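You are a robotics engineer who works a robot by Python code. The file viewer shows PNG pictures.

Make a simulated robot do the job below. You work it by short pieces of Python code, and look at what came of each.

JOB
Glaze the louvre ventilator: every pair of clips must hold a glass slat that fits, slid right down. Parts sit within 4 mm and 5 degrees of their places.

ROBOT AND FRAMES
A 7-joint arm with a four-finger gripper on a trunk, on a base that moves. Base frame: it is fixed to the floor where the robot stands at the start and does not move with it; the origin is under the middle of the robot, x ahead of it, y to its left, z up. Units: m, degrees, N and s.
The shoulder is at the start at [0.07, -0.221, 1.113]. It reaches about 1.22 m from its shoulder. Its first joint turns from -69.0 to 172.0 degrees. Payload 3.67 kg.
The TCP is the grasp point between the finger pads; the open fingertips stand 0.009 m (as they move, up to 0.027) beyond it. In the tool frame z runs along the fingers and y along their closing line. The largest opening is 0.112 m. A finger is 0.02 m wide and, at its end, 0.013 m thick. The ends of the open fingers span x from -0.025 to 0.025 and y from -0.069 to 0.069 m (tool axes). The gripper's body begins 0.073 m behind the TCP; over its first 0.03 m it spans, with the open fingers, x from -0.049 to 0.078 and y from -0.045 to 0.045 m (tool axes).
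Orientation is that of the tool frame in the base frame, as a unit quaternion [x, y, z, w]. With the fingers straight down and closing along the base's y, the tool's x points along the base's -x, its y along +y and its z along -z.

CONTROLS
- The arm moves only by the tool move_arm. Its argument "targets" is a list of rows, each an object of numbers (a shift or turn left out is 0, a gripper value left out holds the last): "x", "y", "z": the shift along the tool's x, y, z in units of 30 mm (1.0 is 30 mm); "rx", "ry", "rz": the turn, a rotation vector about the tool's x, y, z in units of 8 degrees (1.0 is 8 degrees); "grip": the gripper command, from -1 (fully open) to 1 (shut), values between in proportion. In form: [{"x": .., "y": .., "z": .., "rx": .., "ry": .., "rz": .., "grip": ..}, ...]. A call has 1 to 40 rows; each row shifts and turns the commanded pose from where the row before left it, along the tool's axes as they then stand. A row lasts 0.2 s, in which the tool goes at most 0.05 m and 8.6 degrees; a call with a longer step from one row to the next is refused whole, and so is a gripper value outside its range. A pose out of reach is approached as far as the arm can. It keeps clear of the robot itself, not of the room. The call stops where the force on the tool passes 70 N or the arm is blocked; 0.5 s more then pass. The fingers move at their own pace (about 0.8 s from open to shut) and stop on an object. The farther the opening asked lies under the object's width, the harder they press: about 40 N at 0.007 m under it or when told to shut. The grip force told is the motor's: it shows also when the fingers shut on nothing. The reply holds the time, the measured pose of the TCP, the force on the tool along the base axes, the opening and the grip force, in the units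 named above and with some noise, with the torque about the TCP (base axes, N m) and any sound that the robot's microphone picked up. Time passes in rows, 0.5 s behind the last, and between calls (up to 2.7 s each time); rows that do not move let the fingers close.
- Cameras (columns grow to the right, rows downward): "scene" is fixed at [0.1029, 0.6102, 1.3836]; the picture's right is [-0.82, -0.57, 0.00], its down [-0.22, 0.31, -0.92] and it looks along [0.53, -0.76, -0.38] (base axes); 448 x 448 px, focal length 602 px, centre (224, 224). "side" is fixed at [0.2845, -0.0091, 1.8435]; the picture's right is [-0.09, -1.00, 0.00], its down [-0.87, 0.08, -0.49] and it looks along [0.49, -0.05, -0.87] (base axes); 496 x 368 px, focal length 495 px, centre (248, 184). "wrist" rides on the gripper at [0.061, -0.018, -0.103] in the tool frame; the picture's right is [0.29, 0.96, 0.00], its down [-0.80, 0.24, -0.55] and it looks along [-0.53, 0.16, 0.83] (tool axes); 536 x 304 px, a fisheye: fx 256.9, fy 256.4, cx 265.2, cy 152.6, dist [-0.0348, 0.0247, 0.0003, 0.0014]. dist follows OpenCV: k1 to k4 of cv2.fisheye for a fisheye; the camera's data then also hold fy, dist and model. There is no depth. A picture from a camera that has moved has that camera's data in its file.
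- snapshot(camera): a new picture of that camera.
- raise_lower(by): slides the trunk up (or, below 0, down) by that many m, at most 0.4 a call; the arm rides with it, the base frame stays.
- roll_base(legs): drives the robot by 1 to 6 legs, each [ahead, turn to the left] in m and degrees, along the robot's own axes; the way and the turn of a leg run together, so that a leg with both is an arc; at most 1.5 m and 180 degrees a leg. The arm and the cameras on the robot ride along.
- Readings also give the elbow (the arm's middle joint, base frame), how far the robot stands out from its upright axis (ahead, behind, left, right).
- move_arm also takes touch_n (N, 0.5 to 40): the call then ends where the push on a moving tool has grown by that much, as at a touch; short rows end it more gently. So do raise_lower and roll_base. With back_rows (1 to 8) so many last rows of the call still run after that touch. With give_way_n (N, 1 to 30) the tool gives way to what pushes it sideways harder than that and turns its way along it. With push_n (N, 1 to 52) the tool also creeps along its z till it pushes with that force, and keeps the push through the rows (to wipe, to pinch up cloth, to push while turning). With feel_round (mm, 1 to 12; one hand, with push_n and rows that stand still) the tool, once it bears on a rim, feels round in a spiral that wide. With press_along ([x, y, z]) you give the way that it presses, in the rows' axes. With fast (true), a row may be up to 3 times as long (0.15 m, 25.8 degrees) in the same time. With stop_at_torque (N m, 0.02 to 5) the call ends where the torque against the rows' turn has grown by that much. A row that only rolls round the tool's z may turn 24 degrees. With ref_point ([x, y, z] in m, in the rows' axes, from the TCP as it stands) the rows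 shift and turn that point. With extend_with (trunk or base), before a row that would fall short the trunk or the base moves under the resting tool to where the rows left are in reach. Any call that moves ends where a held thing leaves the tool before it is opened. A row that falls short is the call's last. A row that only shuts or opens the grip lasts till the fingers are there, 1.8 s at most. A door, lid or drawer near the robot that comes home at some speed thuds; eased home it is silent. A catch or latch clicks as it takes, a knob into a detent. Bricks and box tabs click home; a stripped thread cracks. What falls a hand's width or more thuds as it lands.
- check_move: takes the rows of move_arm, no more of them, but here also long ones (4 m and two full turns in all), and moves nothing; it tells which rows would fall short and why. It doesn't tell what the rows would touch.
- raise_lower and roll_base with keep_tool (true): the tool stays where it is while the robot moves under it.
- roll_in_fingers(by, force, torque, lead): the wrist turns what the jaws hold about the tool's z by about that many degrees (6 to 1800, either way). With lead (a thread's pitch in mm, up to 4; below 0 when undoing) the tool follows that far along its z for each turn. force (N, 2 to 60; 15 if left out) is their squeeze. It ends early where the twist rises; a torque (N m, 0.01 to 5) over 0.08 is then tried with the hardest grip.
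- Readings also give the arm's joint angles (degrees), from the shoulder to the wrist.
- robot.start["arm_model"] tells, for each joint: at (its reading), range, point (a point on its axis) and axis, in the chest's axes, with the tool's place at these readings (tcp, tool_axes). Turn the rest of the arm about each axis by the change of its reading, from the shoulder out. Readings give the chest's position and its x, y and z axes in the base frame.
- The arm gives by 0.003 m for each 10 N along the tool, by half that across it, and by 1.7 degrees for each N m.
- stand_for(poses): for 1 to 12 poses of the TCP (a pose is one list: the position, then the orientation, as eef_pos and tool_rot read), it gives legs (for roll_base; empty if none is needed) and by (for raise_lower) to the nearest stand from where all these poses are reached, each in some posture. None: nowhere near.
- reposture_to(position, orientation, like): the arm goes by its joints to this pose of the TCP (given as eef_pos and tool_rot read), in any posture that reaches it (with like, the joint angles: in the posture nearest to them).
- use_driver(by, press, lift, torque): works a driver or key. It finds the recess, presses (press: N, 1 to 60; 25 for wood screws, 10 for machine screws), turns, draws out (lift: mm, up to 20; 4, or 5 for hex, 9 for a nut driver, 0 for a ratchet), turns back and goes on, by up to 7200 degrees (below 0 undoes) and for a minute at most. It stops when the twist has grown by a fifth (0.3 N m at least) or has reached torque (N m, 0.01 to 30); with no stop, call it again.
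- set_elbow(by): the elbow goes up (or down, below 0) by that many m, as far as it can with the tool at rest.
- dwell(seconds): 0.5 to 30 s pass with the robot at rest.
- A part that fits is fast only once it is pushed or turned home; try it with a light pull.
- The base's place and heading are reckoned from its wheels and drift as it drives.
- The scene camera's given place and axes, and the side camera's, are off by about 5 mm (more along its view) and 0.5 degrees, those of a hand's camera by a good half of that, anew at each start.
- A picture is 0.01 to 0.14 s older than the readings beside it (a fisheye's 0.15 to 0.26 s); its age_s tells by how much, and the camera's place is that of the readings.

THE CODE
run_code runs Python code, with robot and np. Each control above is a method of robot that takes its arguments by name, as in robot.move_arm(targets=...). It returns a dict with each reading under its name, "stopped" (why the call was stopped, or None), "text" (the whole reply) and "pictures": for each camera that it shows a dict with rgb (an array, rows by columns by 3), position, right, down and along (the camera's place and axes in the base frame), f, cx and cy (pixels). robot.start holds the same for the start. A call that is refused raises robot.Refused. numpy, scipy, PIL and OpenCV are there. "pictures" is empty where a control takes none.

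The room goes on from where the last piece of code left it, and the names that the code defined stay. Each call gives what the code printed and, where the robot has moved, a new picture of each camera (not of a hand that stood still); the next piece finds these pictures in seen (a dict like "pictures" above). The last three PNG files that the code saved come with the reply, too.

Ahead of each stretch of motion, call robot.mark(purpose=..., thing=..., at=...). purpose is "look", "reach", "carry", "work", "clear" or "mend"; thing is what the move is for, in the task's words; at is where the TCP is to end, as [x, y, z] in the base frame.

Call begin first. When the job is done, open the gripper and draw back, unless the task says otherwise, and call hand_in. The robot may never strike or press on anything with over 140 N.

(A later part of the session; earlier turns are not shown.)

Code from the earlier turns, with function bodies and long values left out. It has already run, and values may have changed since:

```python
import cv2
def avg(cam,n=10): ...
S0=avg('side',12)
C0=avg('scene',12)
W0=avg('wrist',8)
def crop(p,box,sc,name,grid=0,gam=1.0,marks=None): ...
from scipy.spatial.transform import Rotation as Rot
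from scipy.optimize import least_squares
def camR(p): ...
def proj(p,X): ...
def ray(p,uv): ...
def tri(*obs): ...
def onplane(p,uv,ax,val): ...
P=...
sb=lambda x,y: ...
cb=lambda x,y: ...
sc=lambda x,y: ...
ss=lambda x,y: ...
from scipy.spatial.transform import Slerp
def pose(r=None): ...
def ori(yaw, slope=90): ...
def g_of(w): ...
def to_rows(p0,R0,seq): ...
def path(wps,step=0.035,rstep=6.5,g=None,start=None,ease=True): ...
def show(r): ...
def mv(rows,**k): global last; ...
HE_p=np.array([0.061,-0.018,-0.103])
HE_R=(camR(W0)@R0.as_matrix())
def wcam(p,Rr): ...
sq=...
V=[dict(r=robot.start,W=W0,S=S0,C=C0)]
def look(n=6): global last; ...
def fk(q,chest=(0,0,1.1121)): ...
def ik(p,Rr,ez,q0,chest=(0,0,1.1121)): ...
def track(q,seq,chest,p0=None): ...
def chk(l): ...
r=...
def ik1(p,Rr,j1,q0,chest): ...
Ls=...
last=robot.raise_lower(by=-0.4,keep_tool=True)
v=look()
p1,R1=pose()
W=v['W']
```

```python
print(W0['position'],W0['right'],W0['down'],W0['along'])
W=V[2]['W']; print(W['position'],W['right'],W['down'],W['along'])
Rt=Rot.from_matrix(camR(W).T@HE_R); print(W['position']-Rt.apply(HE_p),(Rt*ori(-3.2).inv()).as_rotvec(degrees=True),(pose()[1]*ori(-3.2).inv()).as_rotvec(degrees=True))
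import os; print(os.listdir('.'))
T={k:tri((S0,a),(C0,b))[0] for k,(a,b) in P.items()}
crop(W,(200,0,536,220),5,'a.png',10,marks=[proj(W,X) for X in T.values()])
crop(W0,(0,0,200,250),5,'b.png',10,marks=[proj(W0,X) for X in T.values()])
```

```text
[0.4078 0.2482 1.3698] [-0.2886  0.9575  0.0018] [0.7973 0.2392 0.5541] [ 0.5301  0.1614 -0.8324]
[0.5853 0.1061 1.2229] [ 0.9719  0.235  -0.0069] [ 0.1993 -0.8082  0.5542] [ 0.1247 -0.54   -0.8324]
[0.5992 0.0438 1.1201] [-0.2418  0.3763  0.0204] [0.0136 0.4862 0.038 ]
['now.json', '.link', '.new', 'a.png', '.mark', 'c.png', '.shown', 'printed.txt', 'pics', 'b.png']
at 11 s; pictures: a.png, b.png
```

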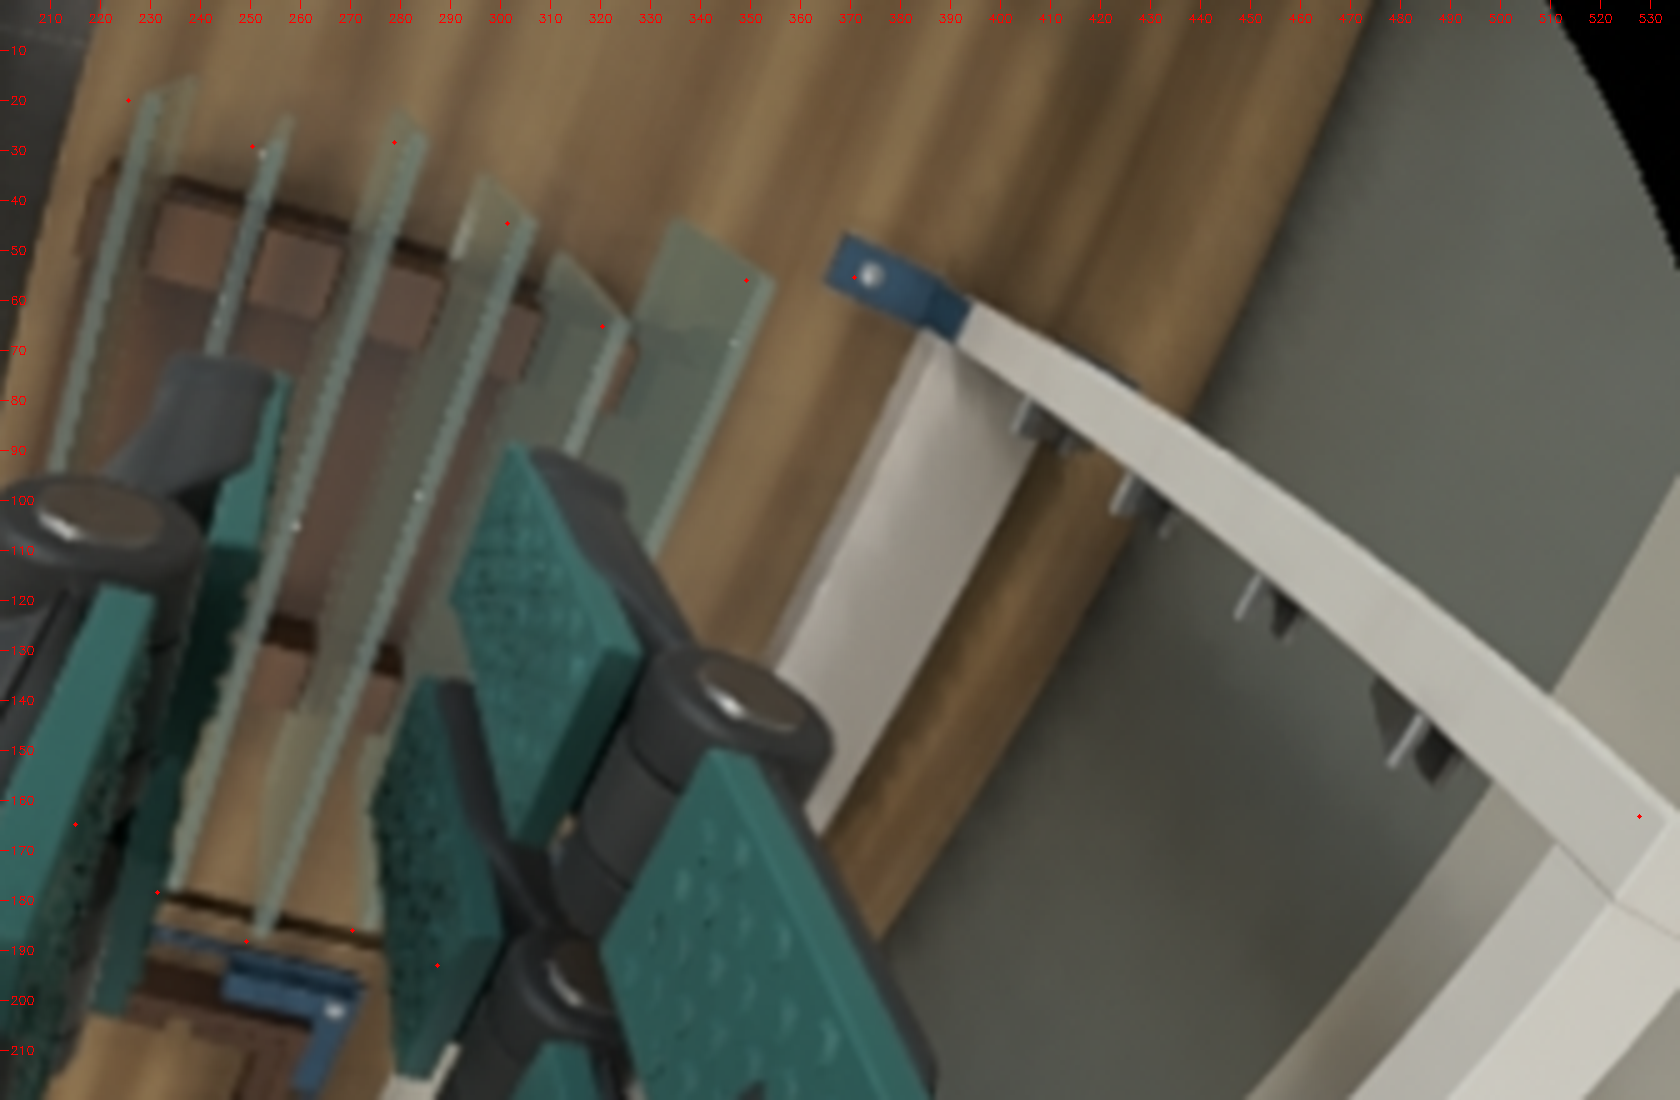

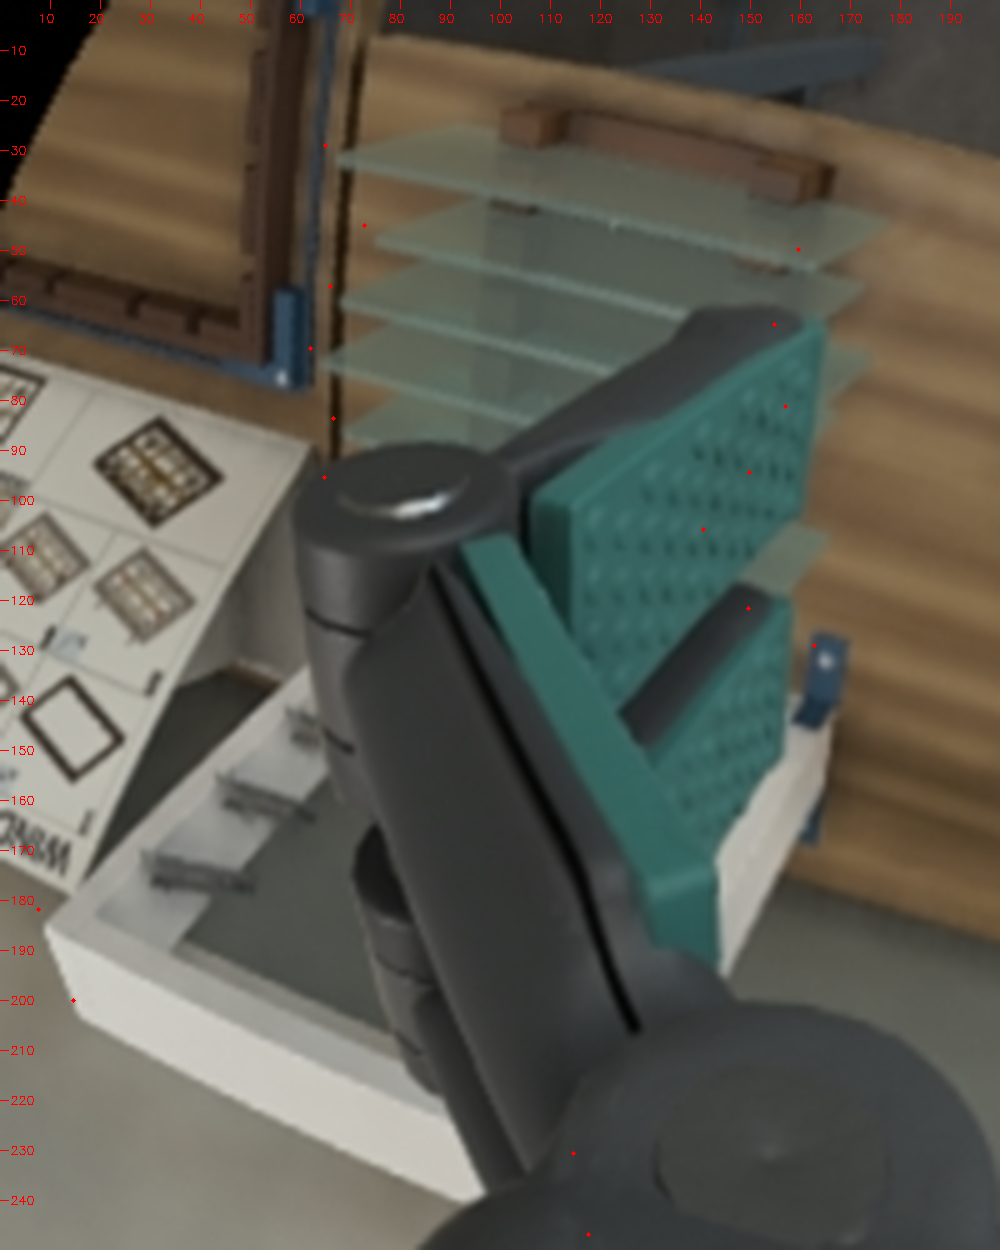

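```python
from scipy.ndimage import map_coordinates, gaussian_filter
# parameters: name -> [value, prior mean, prior sd]
PR={}
def addp(n,v,sd): 
    if n not in PR: PR[n]=[v,v,sd]
for n,v,sd in [('fx',.845,.05),('fy',-.068,.05),('fyaw',-.05,.1),('z0',.785,.05),('zt',1.115,.05),('a',.148,.01),('s',.018,.005),('d',.03,.005),('s2',.018,.005),('s3',.018,.005),
  ('ryaw',-.056,.1),('sz',.889,.05),('sh',.096,.01),('st',.005,.001),('L',.254,.01),('Ls',.222,.01),('bu',.062,.01),('bz',.005,.003),
  ('tu',-.04,.01),('tz',.877,.02),('cp',.061,.005),('cw',.014,.005),('uu',-.019,.01),('uz',.877,.02)]: addp(n,v,sd)
for i in range(6):
    c=(T['L%d'%i]+T['R%d'%i])/2; addp('x%d'%i,c[0]+.005,.03); addp('y%d'%i,c[1],.03)
for c in 'SC':
    for k in range(3): addp(c+'p%d'%k,0,.005); addp(c+'r%d'%k,0,.008)
    addp(c+'f',0,.003)
for k in range(3): addp('Hp%d'%k,0,.003); addp('Hr%d'%k,0,.006)
addp('Wf',0,.003)
def vals(): return {k:v[0] for k,v in PR.items()}
def v3(m,n): return np.array([m.get(n+'0',0),m.get(n+'1',0),m.get(n+'2',0)])
def rv2(v): return cv2.Rodrigues(np.asarray(v,float))[0]
def camR(p):
    if 'R' in p: return p['R']
    M=np.array([p['right'],p['down'],p['along']]); U,_,V_=np.linalg.svd(M); return U@V_
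RS,RC=camR(S0),camR(C0)
def toolpose(m,i):
    v=V[i]
    if 'pM' not in v: p,Rr=pose(v['r']); v['pM']=(p,Rr.as_matrix())
    p,M=v['pM']; return p+v3(m,'V%dp'%i), rv2(v3(m,'V%dr'%i))@M
def cam(m,c):
    if c[0] in 'SC':
        k=c[0]; b=S0 if k=='S' else C0
        return dict(position=b['position']+v3(m,k+'p'),R=(RS if k=='S' else RC)@rv2(v3(m,k+'r')).T,f=b['f']*(1+m[k+'f']),cx=b['cx'],cy=b['cy'])
    p,M=toolpose(m,int(c[1:]))
    return dict(position=p+M@(HE_p+v3(m,'Hp')),R=HE_R@rv2(v3(m,'Hr')).T@M.T,f=W0['f']*(1+m['Wf']),fy=W0['fy']*(1+m['Wf']),cx=W0['cx'],cy=W0['cy'],dist=W0['dist'],model='fisheye')
def img(c): return V[int(c[1:])][c[0]]
def addview(i):
    for k in range(3): addp('V%dp%d'%(i,k),0,.0005); addp('V%dr%d'%(i,k),0,.0015)
def Fp(m,u,v,z):
    c,s=np.cos(m['fyaw']),np.sin(m['fyaw']); return np.array([m['fx']+c*u-s*v,m['fy']+s*u+c*v,z])
def Sp(m,i,u,v,w):  # u,v in -1..1 ; w 0 top, 1 bottom
    c,s=np.cos(m['ryaw']),np.sin(m['ryaw']); u=u*m['st']/2; v=v*(m['Ls'] if i in(1,4) else m['L'])/2
    return np.array([m['x%d'%i]+c*u-s*v,m['y%d'%i]+s*u+c*v,m['sz']-w*m['sh']])
OBS=[] # (cam, fn, uv, sd)
EDG={} # key -> (cam, fnA, fnB, t, uv, n, sd)
def ob(c,fn,uv,sd=.5): OBS.append((c,fn,np.array(uv,float),sd))
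corner=lambda su,sv:(lambda m:Fp(m,su*m['d'],sv*m['a'],m['zt']))
bolt=lambda su,sv:(lambda m:Fp(m,su*m['bu'],sv*(m['a']-m['s']/2),m['z0']+m['bz']))
slat=lambda i,u,v,w:(lambda m:Sp(m,i,u,v,w))
FN={'tnl':corner(-1,1),'tnr':corner(-1,-1),'tfl':corner(1,1),'tfr':corner(1,-1),'bl':bolt(-1,1)}
for i in range(6): FN['L%d'%i]=slat(i,0,1,0); FN['R%d'%i]=slat(i,0,-1,0)
for k,(a,b) in P.items(): ob('S0',FN[k],a,.4); ob('C0',FN[k],b,.6)
ob('S0',bolt(-1,-1),(311.7,219.2),.4); ob('C0',bolt(1,-1),(139,282.3)); ob('C0',bolt(1,1),(27.8,339.5))
addview(0); addview(2)
w2=lambda x,y:(200+x/5,y/5); w0=lambda x,y:(x/5,y/5)
for k,uv in {'L5':(152,96),'L4':(272,140),'L3':(420,141),'L2':(530,223),'L1':(622,322),'L0':(767,281),'R3':(174,889),'R2':(262,937),'bl':(871,274),'tnl':(1668,822)}.items(): ob('W2',FN[k],w2(*uv),.6)
for i,uv in {5:(192,76),3:(402,110),2:(486,176),1:(558,252),0:(678,217)}.items(): ob('W2',slat(i,0,1,1),w2(*uv),.8)
for k,uv in {'R5':(338,160),'R4':(376,241),'R3':(342,302),'R2':(324,364),'R1':(343,433),'L5':(812,266),'bl':(826,660),'tnr':(46,929),'tfr':(80,1018)}.items(): ob('W0',FN[k],w0(*uv),.6)
for i,b in enumerate([(90,732),(252,732),(294,812),(354,886),(484,918),(577,982)]): ob('C0',slat(i,0,1,1),(90+b[0]/6,255+b[1]/6),.6)
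ltip=lambda k,sv:(lambda m:Fp(m,m['tu'],sv*(m['a']-m['s']-m['cw']),m['tz']+k*m['cp']))
utip=lambda k,sv:(lambda m:Fp(m,m['uu'],sv*(m['a']-m['s']-m['cw']),m['uz']+k*m['cp']))
for k,uv in enumerate([(1015,433),(1114,513),(1237,618),(1390,766)]): ob('W2',ltip(k,1),w2(*uv),.5)
for k,uv in enumerate([(1061,454),(1161,535),(1284,638),(1436,783)]): ob('W2',utip(k,1),w2(*uv),.7)
for k,uv in {3:(231,132),2:(272,497),1:(320,843)}.items(): ob('C0',ltip(k,1),(30+uv[0]/10,190+uv[1]/10),.5)
for k,uv in {3:(251,341),2:(291,545),1:(324,728),0:(357,900)}.items(): ob('S0',ltip(k,1),(170+uv[0]/12,120+uv[1]/12),.4)
for k,uv in {3:(392,122),2:(420,617)}.items(): ob('C0',utip(k,-1),(125+uv[0]/16,158+uv[1]/16),.6)
EXTRA=[]
def solve(verbose=True):
    names=list(PR); mu=np.array([PR[n][1] for n in names]); sd=np.array([PR[n][2] for n in names])
    x0=(np.array([PR[n][0] for n in names])-mu)/sd
    cs=sorted({o[0] for o in OBS}|{e[0] for e in EDG.values()})
    byc={c:([o for o in OBS if o[0]==c],[e for e in EDG.values() if e[0]==c]) for c in cs}
    def f(x,rep=False):
        m=dict(zip(names,mu+x*sd)); out=[]
        for c in cs:
            K=cam(m,c); os_,es=byc[c]; r1=r2=np.zeros(1)
            if os_:
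                r1=proj(K,np.array([o[1](m) for o in os_]))-np.array([o[2] for o in os_]); out.append((r1/np.array([o[3] for o in os_])[:,None]).ravel())
            if es:
                X=np.vstack([np.outer(1-e[3],e[1](m))+np.outer(e[3],e[2](m)) for e in es])
                r2=((proj(K,X)-np.vstack([e[4] for e in es]))*np.vstack([e[5] for e in es])).sum(1)
                out.append(np.tanh(r2/1.0)/np.concatenate([np.full(len(e[3]),e[6]) for e in es]))
            if rep: print(c,'pts rms %.2f edges rms %.2f'%(np.sqrt((r1**2).mean()),np.sqrt((r2**2).mean())),end='; ')
        r=np.concatenate(out); r=np.sign(r)*np.sqrt(2*4*(np.sqrt(1+r*r/4)-1)+1e-18)
        return np.r_[r,x,[g(m) for g in EXTRA]]
    r=least_squares(f,x0,diff_step=None,max_nfev=25)
    cov=np.linalg.inv(r.jac.T@r.jac); s_=np.sqrt(np.diag(cov))*sd
    for n,x in zip(names,mu+r.x*sd): PR[n][0]=x
    if verbose:
        f(r.x,True); print('\n'+', '.join('%s %.1f±%.1f'%(n,PR[n][0]*1e3,e*1e3) for n,e in zip(names,s_) if verbose==2 or n[0]!='V'))
solve(2)
```

```text
C0 pts rms 0.33 edges rms 0.00; S0 pts rms 0.20 edges rms 0.00; W0 pts rms 0.27 edges rms 0.00; W2 pts rms 0.36 edges rms 0.00; 
fx 837.4±2.6, fy -63.5±2.1, fyaw -59.2±4.5, z0 787.2±5.3, zt 1122.3±2.9, a 145.8±0.9, s 16.8±1.0, d 29.4±0.4, s2 18.0±5.0, s3 18.0±5.0, ryaw -65.0±4.0, sz 892.6±3.6, sh 97.7±0.8, st 5.0±1.0, L 251.6±1.5, Ls 219.5±1.4, bu 59.4±0.7, bz 5.0±3.0, tu -35.3±0.8, tz 882.9±3.9, cp 61.2±0.5, cw 12.5±1.0, uu -14.0±1.0, uz 881.6±4.0, x0 702.4±1.9, y0 -52.7±1.7, x1 668.4±1.8, y1 -60.6±1.7, x2 635.3±1.6, y2 -57.4±1.6, x3 602.4±1.5, y3 -43.6±1.5, x4 568.9±1.4, y4 -37.2±1.5, x5 534.8±1.3, y5 -47.5±1.4, Sp0 2.6±3.2, Sr0 3.1±2.0, Sp1 2.8±2.5, Sr1 -3.5±3.0, Sp2 -4.5±3.8, Sr2 0.8±3.9, Sf 1.6±2.8, Cp0 -5.5±3.2, Cr0 3.1±1.8, Cp1 6.6±3.4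, Cr1 -8.4±2.6, Cp2 2.6±3.2, Cr2 -1.6±3.8, Cf -1.9±2.7, Hp0 2.6±1.3, Hr0 0.2±2.6, Hp1 -2.8±1.7, Hr1 -2.9±2.1, Hp2 -0.4±2.5, Hr2 2.5±4.0, Wf -0.3±2.4, V0p0 -0.0±0.5, V0r0 -0.4±1.4, V0p1 -0.1±0.5, V0r1 0.5±1.4, V0p2 -0.0±0.5, V0r2 -0.2±1.4, V2p0 0.1±0.5, V2r0 -0.8±1.4, V2p1 0.0±0.5, V2r1 -0.4±1.5, V2p2 0.0±0.5, V2r2 0.1±1.4
at 11 s; pictures: none, as the robot has not moved
```

```python
robot.mark(purpose='reach',thing='glass slat (farthest long one in the rack)',at=[0.702,-0.053,0.89])
rows,seq=path([((0.685,-0.038,1.01),ori(-3.5)),((0.7024,-0.053,0.945),ori(-3.5))],step=0.03)
print(robot.check_move(targets=rows)['text'])
mv(rows)
v=look(); i=len(V)-1; addview(i)
def wire(m,slats=range(6)):
    E=[]
    a,s,d=m['a'],m['s'],m['d']
    for u in(-d,d):
        for aa,z0,z1 in((a,m['z0'],m['zt']),(a-s,m['z0']+m['s3'],m['zt']-m['s2'])):
            c=[Fp(m,u,-aa,z0),Fp(m,u,aa,z0),Fp(m,u,aa,z1),Fp(m,u,-aa,z1)]
            E+=[(c[k],c[(k+1)%4]) for k in range(4)]
    for i in slats:
        c=[Sp(m,i,0,-1,1),Sp(m,i,0,-1,0),Sp(m,i,0,1,0),Sp(m,i,0,1,1)]; E+=[(c[k],c[k+1]) for k in range(3)]
    return E
def pw(K,E): return [proj(K,np.linspace(a,b,16)) for a,b in E]
m=vals(); crop(v['W'],(0,0,536,304),3,'a.png',20,marks=pw(cam(m,'W%d'%i),wire(m)))
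crop(v['C'],(110,160,260,340),6,'b.png',10)
p1,R1=pose(); W=v['W']
print(R1.inv().apply(W['position']-p1),camR(W)@R1.as_matrix())
```

```text
every row is in reach
t 13.3 stopped None pos [ 0.7042 -0.0537  0.9439] yaw -3.65 roll -0.15 slope 89.67
 F [-0.5, -0.9, 0.1] T [0.02, 0.01, -0.01] w 0.0234 gf 0.1 q [160.8, 6.4, 28.1, 83.3, -14.8, -82.5, 120.7] elbow [0.2723, -0.2657, 1.1944]
[ 0.0615 -0.0173 -0.1042] [[ 0.289   0.9573  0.0025]
 [-0.7973  0.2421 -0.5529]
 [-0.5299  0.1578  0.8332]]
at 13 s; pictures: scene, wrist, side, a.png, b.png
```

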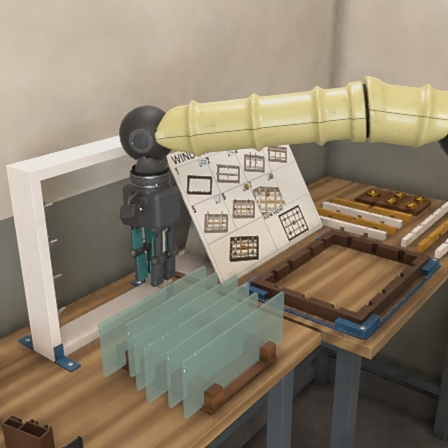

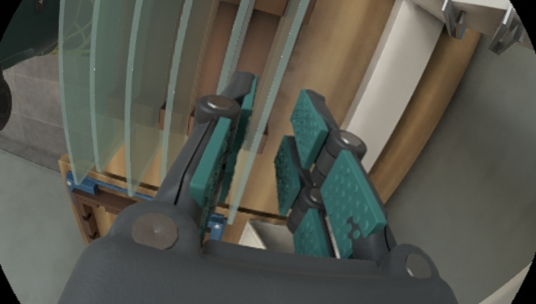

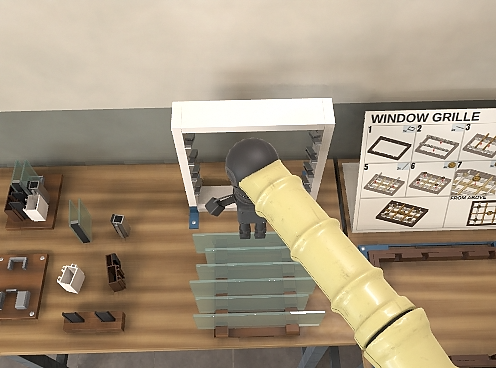

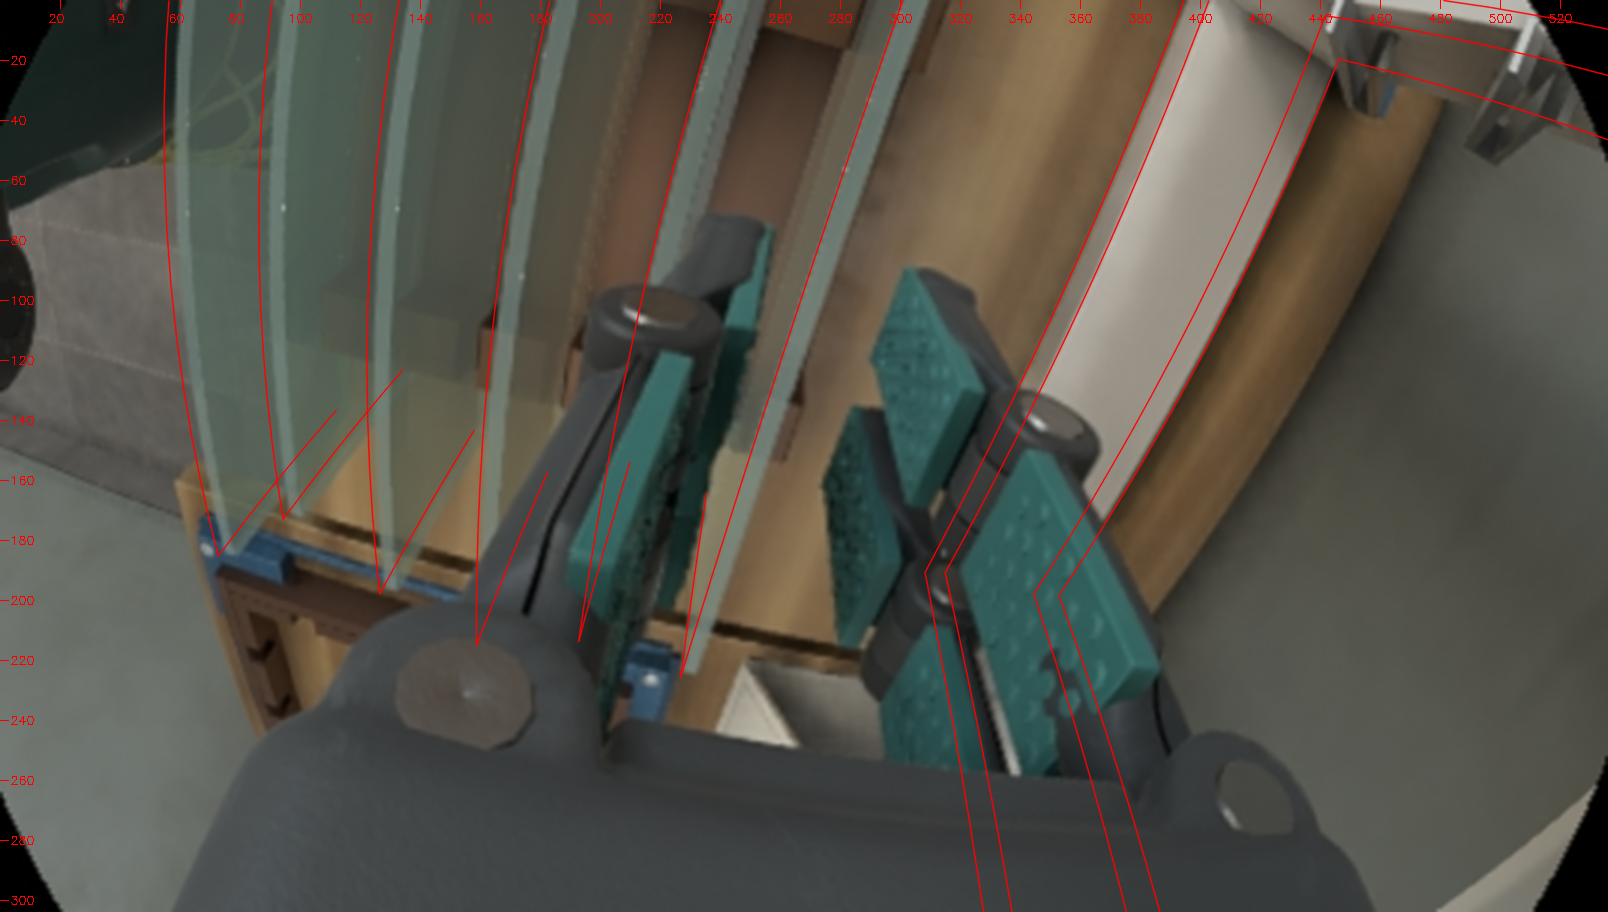

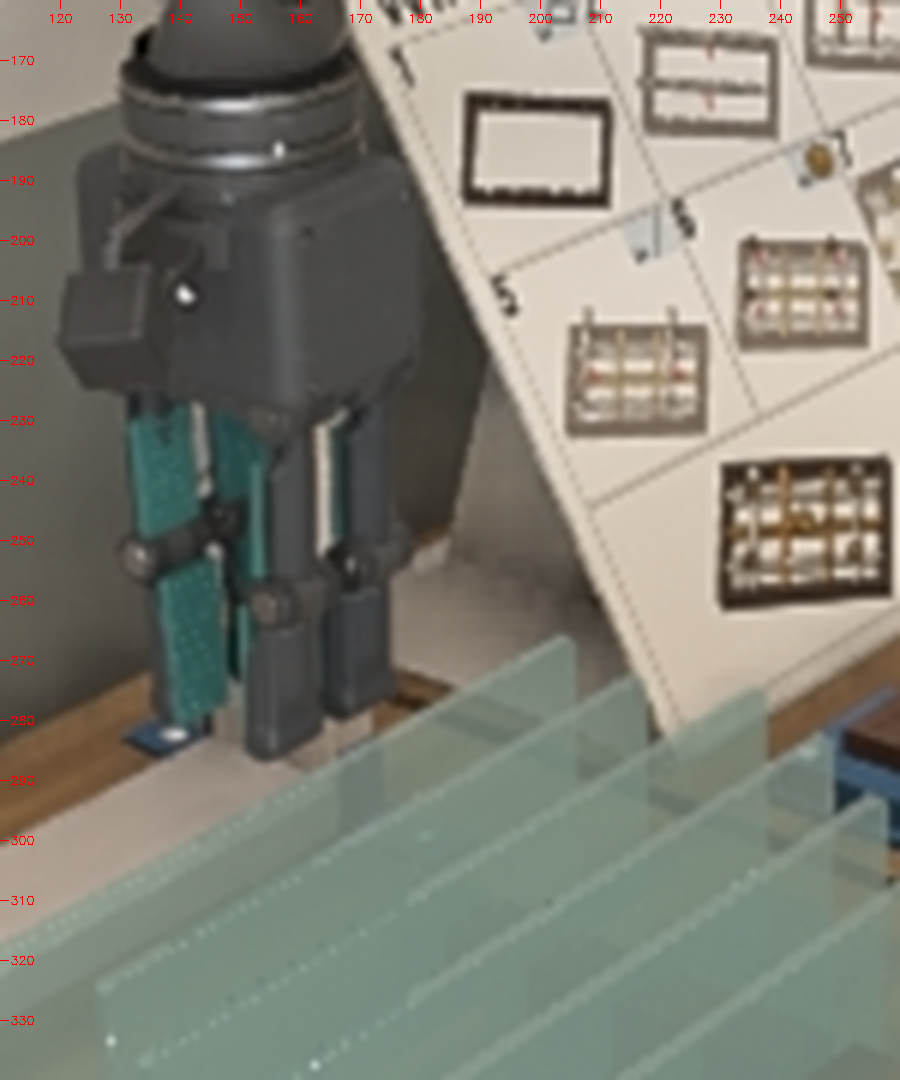

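```python
crop(V[3]['W'],(180,60,400,260),6,'a.png',10,gam=.7)
crop(W0,(330,110,470,290),6,'b.png',10,gam=.7)
crop(V[3]['W'],(425,0,536,65),14,'c.png',10,gam=.7)
```

```text
at 13 s; pictures: a.png, b.png, c.png
```

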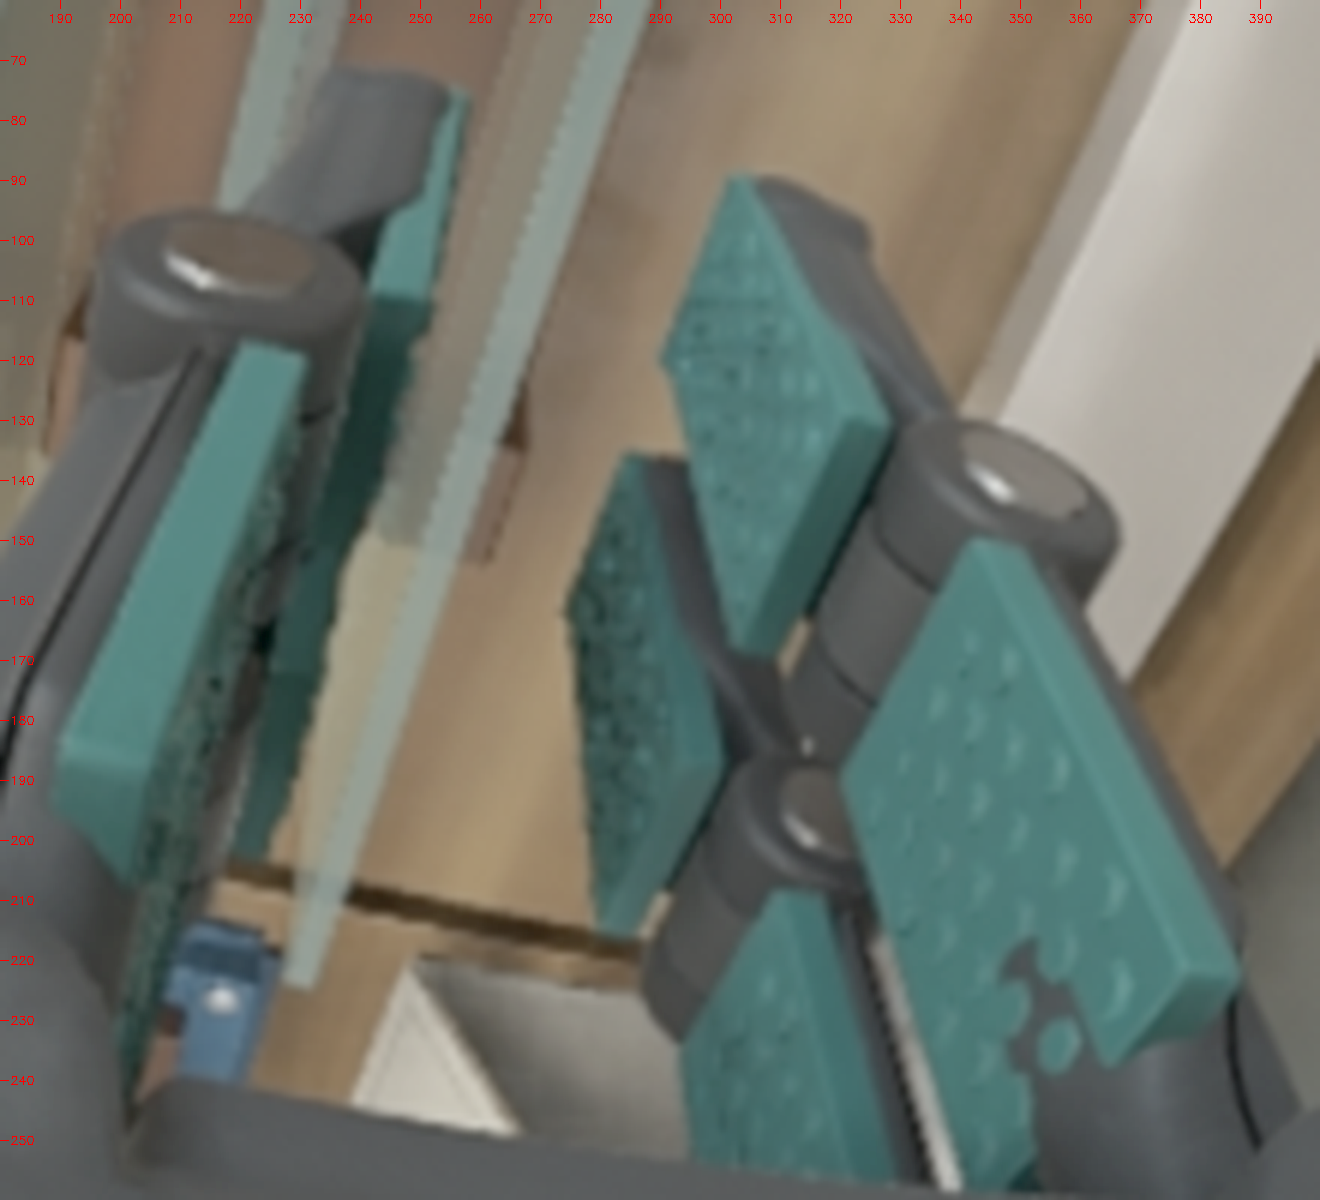

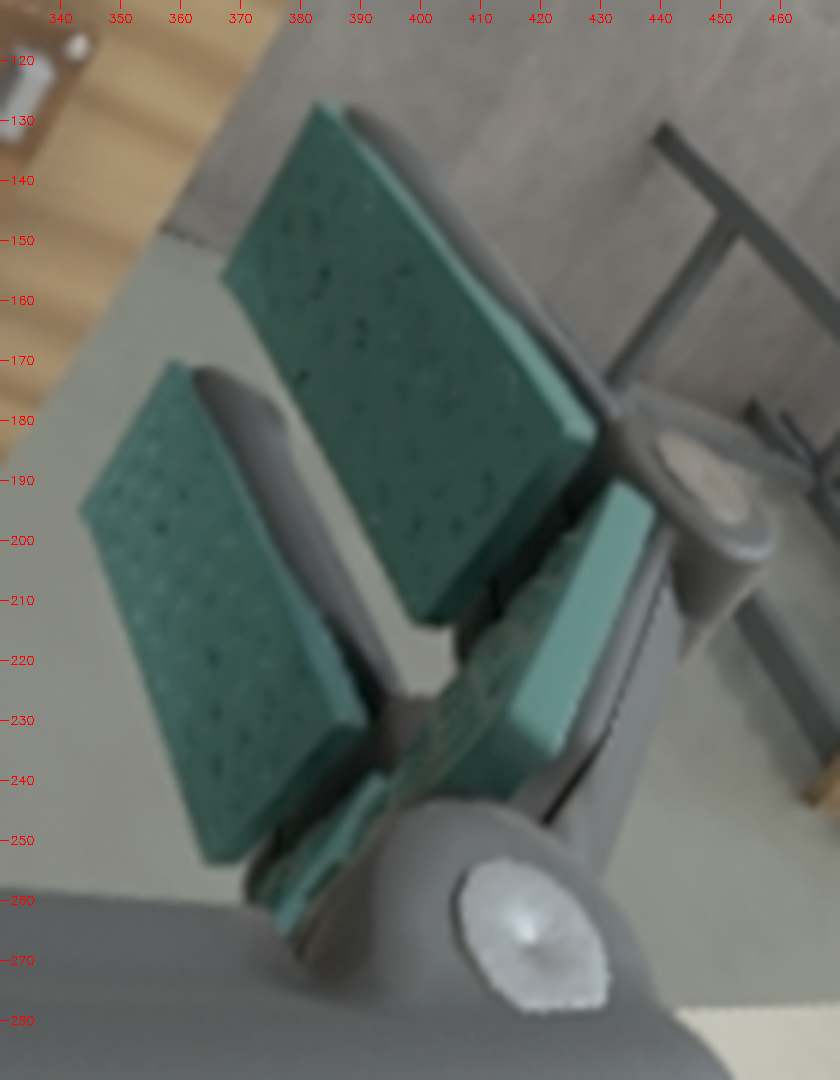

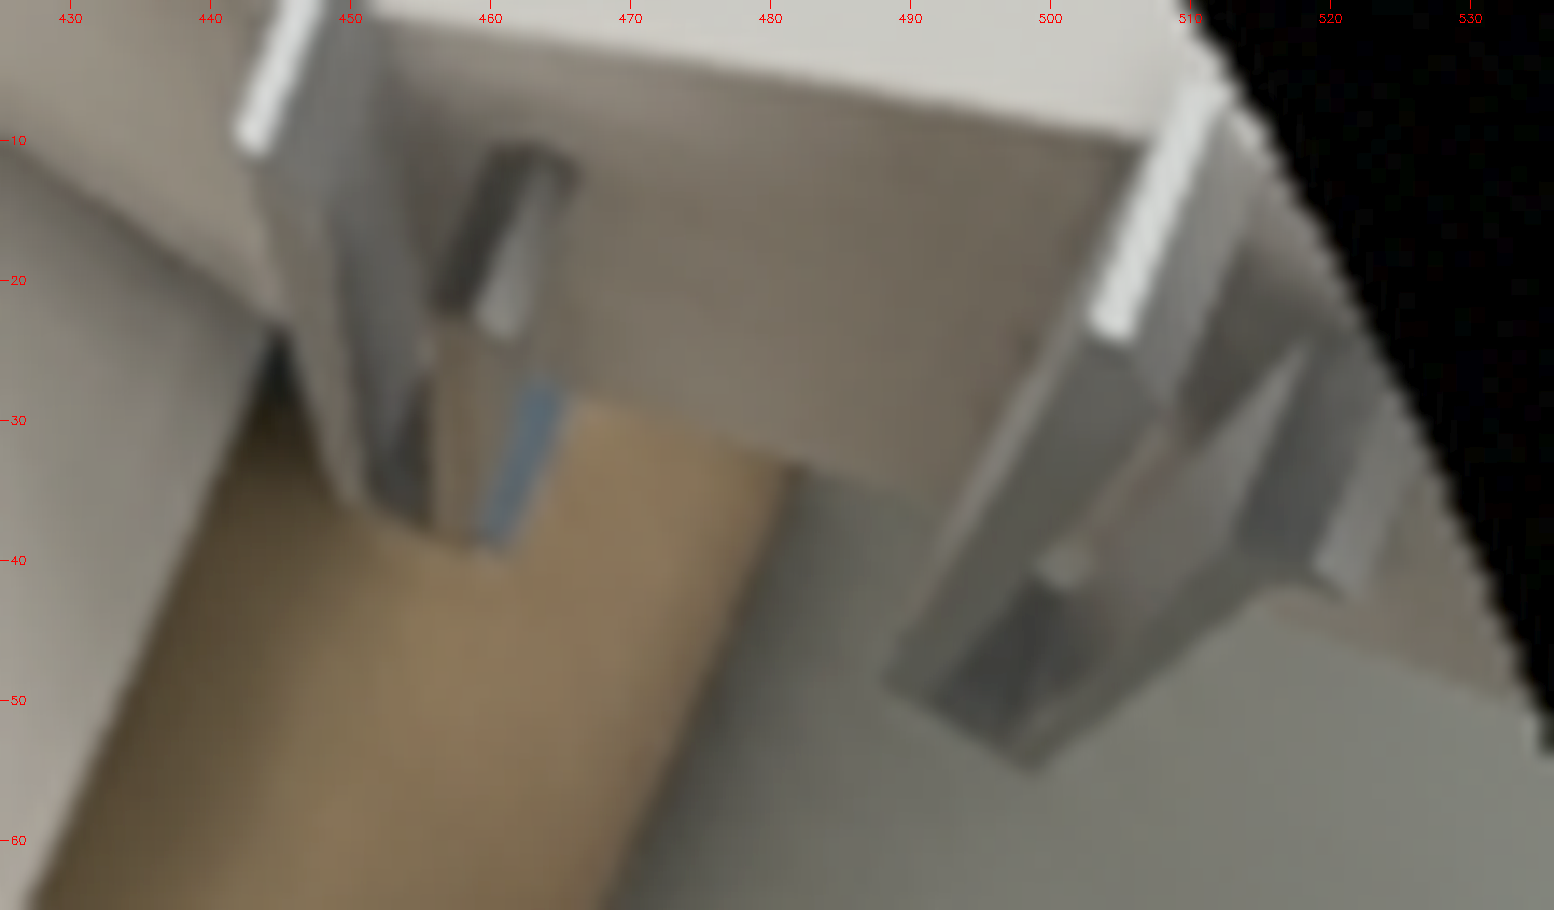

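```python
for n,v_,sd in [('gxo',.0248,.0003),('gxi',.005,.0005),('gzo',.009,.0005),('gzn',.026,.002),('gl',.04,.005),('gwo',.056,.0005),('gwn',.0117,.0005),('hx',.028,.005),('hy',.03,.005),('hz',-.075,.01),('ct',.0015,.001)]: addp(n,v_,sd)
def Tp(m,i,x): p,M=toolpose(m,i); return p+M@np.array(x)
def pad(i,st,sy,ix,base):
    return lambda m:Tp(m,i,([m['gxo'],m['gxi'],-m['gxi'],-m['gxo']][ix],sy*m['gw'+st],m['gz'+st]-base*m['gl']))
hinge=lambda i,sy:(lambda m:Tp(m,i,(m['hx'],sy*m['hy'],m['hz'])))
for (sy,ix,b),uv in {(1,0,0):(731,176),(1,1,0):(660,358),(1,0,1):(848,422),(1,1,1):(735,655),(1,2,0):(626,454),(1,3,0):(565,608),(1,2,1):(688,762),(1,3,1):(597,932),(-1,0,0):(469,95),(-1,0,1):(430,302),(-1,3,1):(266,863)}.items():
    ob('W3',pad(3,'n',sy,ix,b),(180+uv[0]/6,60+uv[1]/6),.6)
for (sy,ix,b),uv in {(1,0,0):(318,102),(1,1,0):(221,277),(1,0,1):(563,435),(1,1,1):(414,624),(1,2,0):(172,361),(1,3,0):(80,511),(1,2,1):(336,722),(1,3,1):(206,863)}.items():
    ob('W0',pad(0,'o',sy,ix,b),(330+uv[0]/6,110+uv[1]/6),.6)
for (sy,ix,b),uv in {(-1,0,0):(826,322),(-1,1,0):(801,503),(-1,0,1):(572,497),(-1,2,0):(791,597),(-1,3,0):(783,752)}.items(): ob('W0',pad(0,'o',sy,ix,b),w0(*uv),.7)
for (sy,ix,b),uv in {(-1,0,0):(840,657),(-1,1,0):(756,643),(-1,0,1):(840,405),(-1,1,1):(748,399),(-1,2,0):(716,636),(-1,3,0):(637,624),(-1,2,1):(712,391),(-1,3,1):(626,386)}.items(): ob('C0',pad(0,'o',sy,ix,b),w0(*uv),.7)
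ob('C0',hinge(0,1),w0(459,205)); ob('C0',hinge(0,-1),w0(708,178))
ob('W3',hinge(3,-1),(470/3,693/3),1); ob('W3',hinge(3,1),(330+528/6,110+932/6),1)
for i,uv in {0:(229.8,224.5),5:(233/3,553/3),4:(296/3,515/3),3:(392/3,590/3)}.items(): ob('W3',slat(i,0,-1,0),uv,.4 if i==0 else .8)
w3=lambda x,y:(425+x/14,y/14)
ob('W3',ltip(0,1),w3(250,148)); ob('W3',ltip(1,1),w3(1108,333)); ob('W3',utip(0,1),w3(492,333),.7); ob('W3',utip(1,1),w3(1333,583),.7)
for k in PR:
    if k[0]=='V': PR[k][2]=.001 if 'p' in k else .003
def addview(i):
    for k in range(3): addp('V%dp%d'%(i,k),0,.001); addp('V%dr%d'%(i,k),0,.003)
solve(2)
m=vals(); crop(V[3]['W'],(0,0,536,304),3,'a.png',20,marks=pw(cam(m,'W3'),wire(m)))
crop(S0,(160,85,350,345),5,'b.png',20,marks=pw(cam(m,'S0'),wire(m)))
crop(C0,(0,110,310,430),4,'c.png',20,marks=pw(cam(m,'C0'),wire(m)))
```

```text
C0 pts rms 0.46 edges rms 0.00; S0 pts rms 0.21 edges rms 0.00; W0 pts rms 0.64 edges rms 0.00; W2 pts rms 0.39 edges rms 0.00; W3 pts rms 0.80 edges rms 0.00; 
fx 843.6±1.2, fy -67.0±1.0, fyaw -58.6±3.0, z0 778.8±3.5, zt 1118.7±1.1, a 147.6±0.6, s 16.8±1.0, d 29.7±0.4, s2 18.0±5.0, s3 18.0±5.0, ryaw -63.7±2.4, sz 886.4±1.2, sh 99.1±0.7, st 5.0±1.0, L 254.9±0.9, Ls 222.2±0.9, bu 60.0±0.7, bz 5.0±3.0, tu -35.7±0.7, tz 875.8±1.5, cp 62.1±0.3, cw 12.9±0.9, uu -13.9±0.9, uz 874.8±1.7, x0 706.5±0.9, y0 -56.3±1.0, x1 672.1±0.9, y1 -64.2±1.0, x2 638.6±0.9, y2 -61.1±1.0, x3 605.2±0.8, y3 -47.1±0.9, x4 571.3±0.8, y4 -40.6±0.9, x5 536.8±0.8, y5 -51.2±0.9, Sp0 2.3±3.1, Sr0 2.6±2.0, Sp1 -0.0±2.4, Sr1 -3.4±2.9, Sp2 0.1±3.1, Sr2 1.4±2.5, Sf 0.2±2.7, Cp0 -7.7±2.3, Cr0 3.8±1.5, Cp1 10.3±2.3, Cr1 -5.5±1.9, Cp2 4.5±1.7, Cr2 -0.9±2.2, Cf -3.3±2.6, Hp0 -0.2±0.4, Hr0 -1.2±1.5, Hp1 -1.7±0.2, Hr1 1.6±1.9, Hp2 1.3±0.7, Hr2 -0.3±1.5, Wf -3.8±2.1, V0p0 -0.2±0.9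, V0r0 -2.3±2.0, V0p1 -1.0±0.8, V0r1 -1.3±2.2, V0p2 -0.4±0.8, V0r2 -1.4±2.1, V2p0 0.7±0.8, V2r0 -5.1±2.1, V2p1 0.0±0.7, V2r1 -1.0±2.4, V2p2 -1.0±0.7, V2r2 -0.4±2.1, V3p0 -0.3±0.8, V3r0 -0.2±2.5, V3p1 0.6±0.8, V3r1 1.6±2.6, V3p2 1.1±0.8, V3r2 0.2±2.2, gxo 24.4±0.1, gxi 5.2±0.1, gzo 9.0±0.5, gzn 26.4±0.5, gl 45.2±0.3, gwo 56.7±0.3, gwn 13.0±0.1, hx 25.4±0.3, hy 27.6±0.3, hz -77.2±0.6, ct 1.5±1.0
at 13 s; pictures: a.png, b.png, c.png
```

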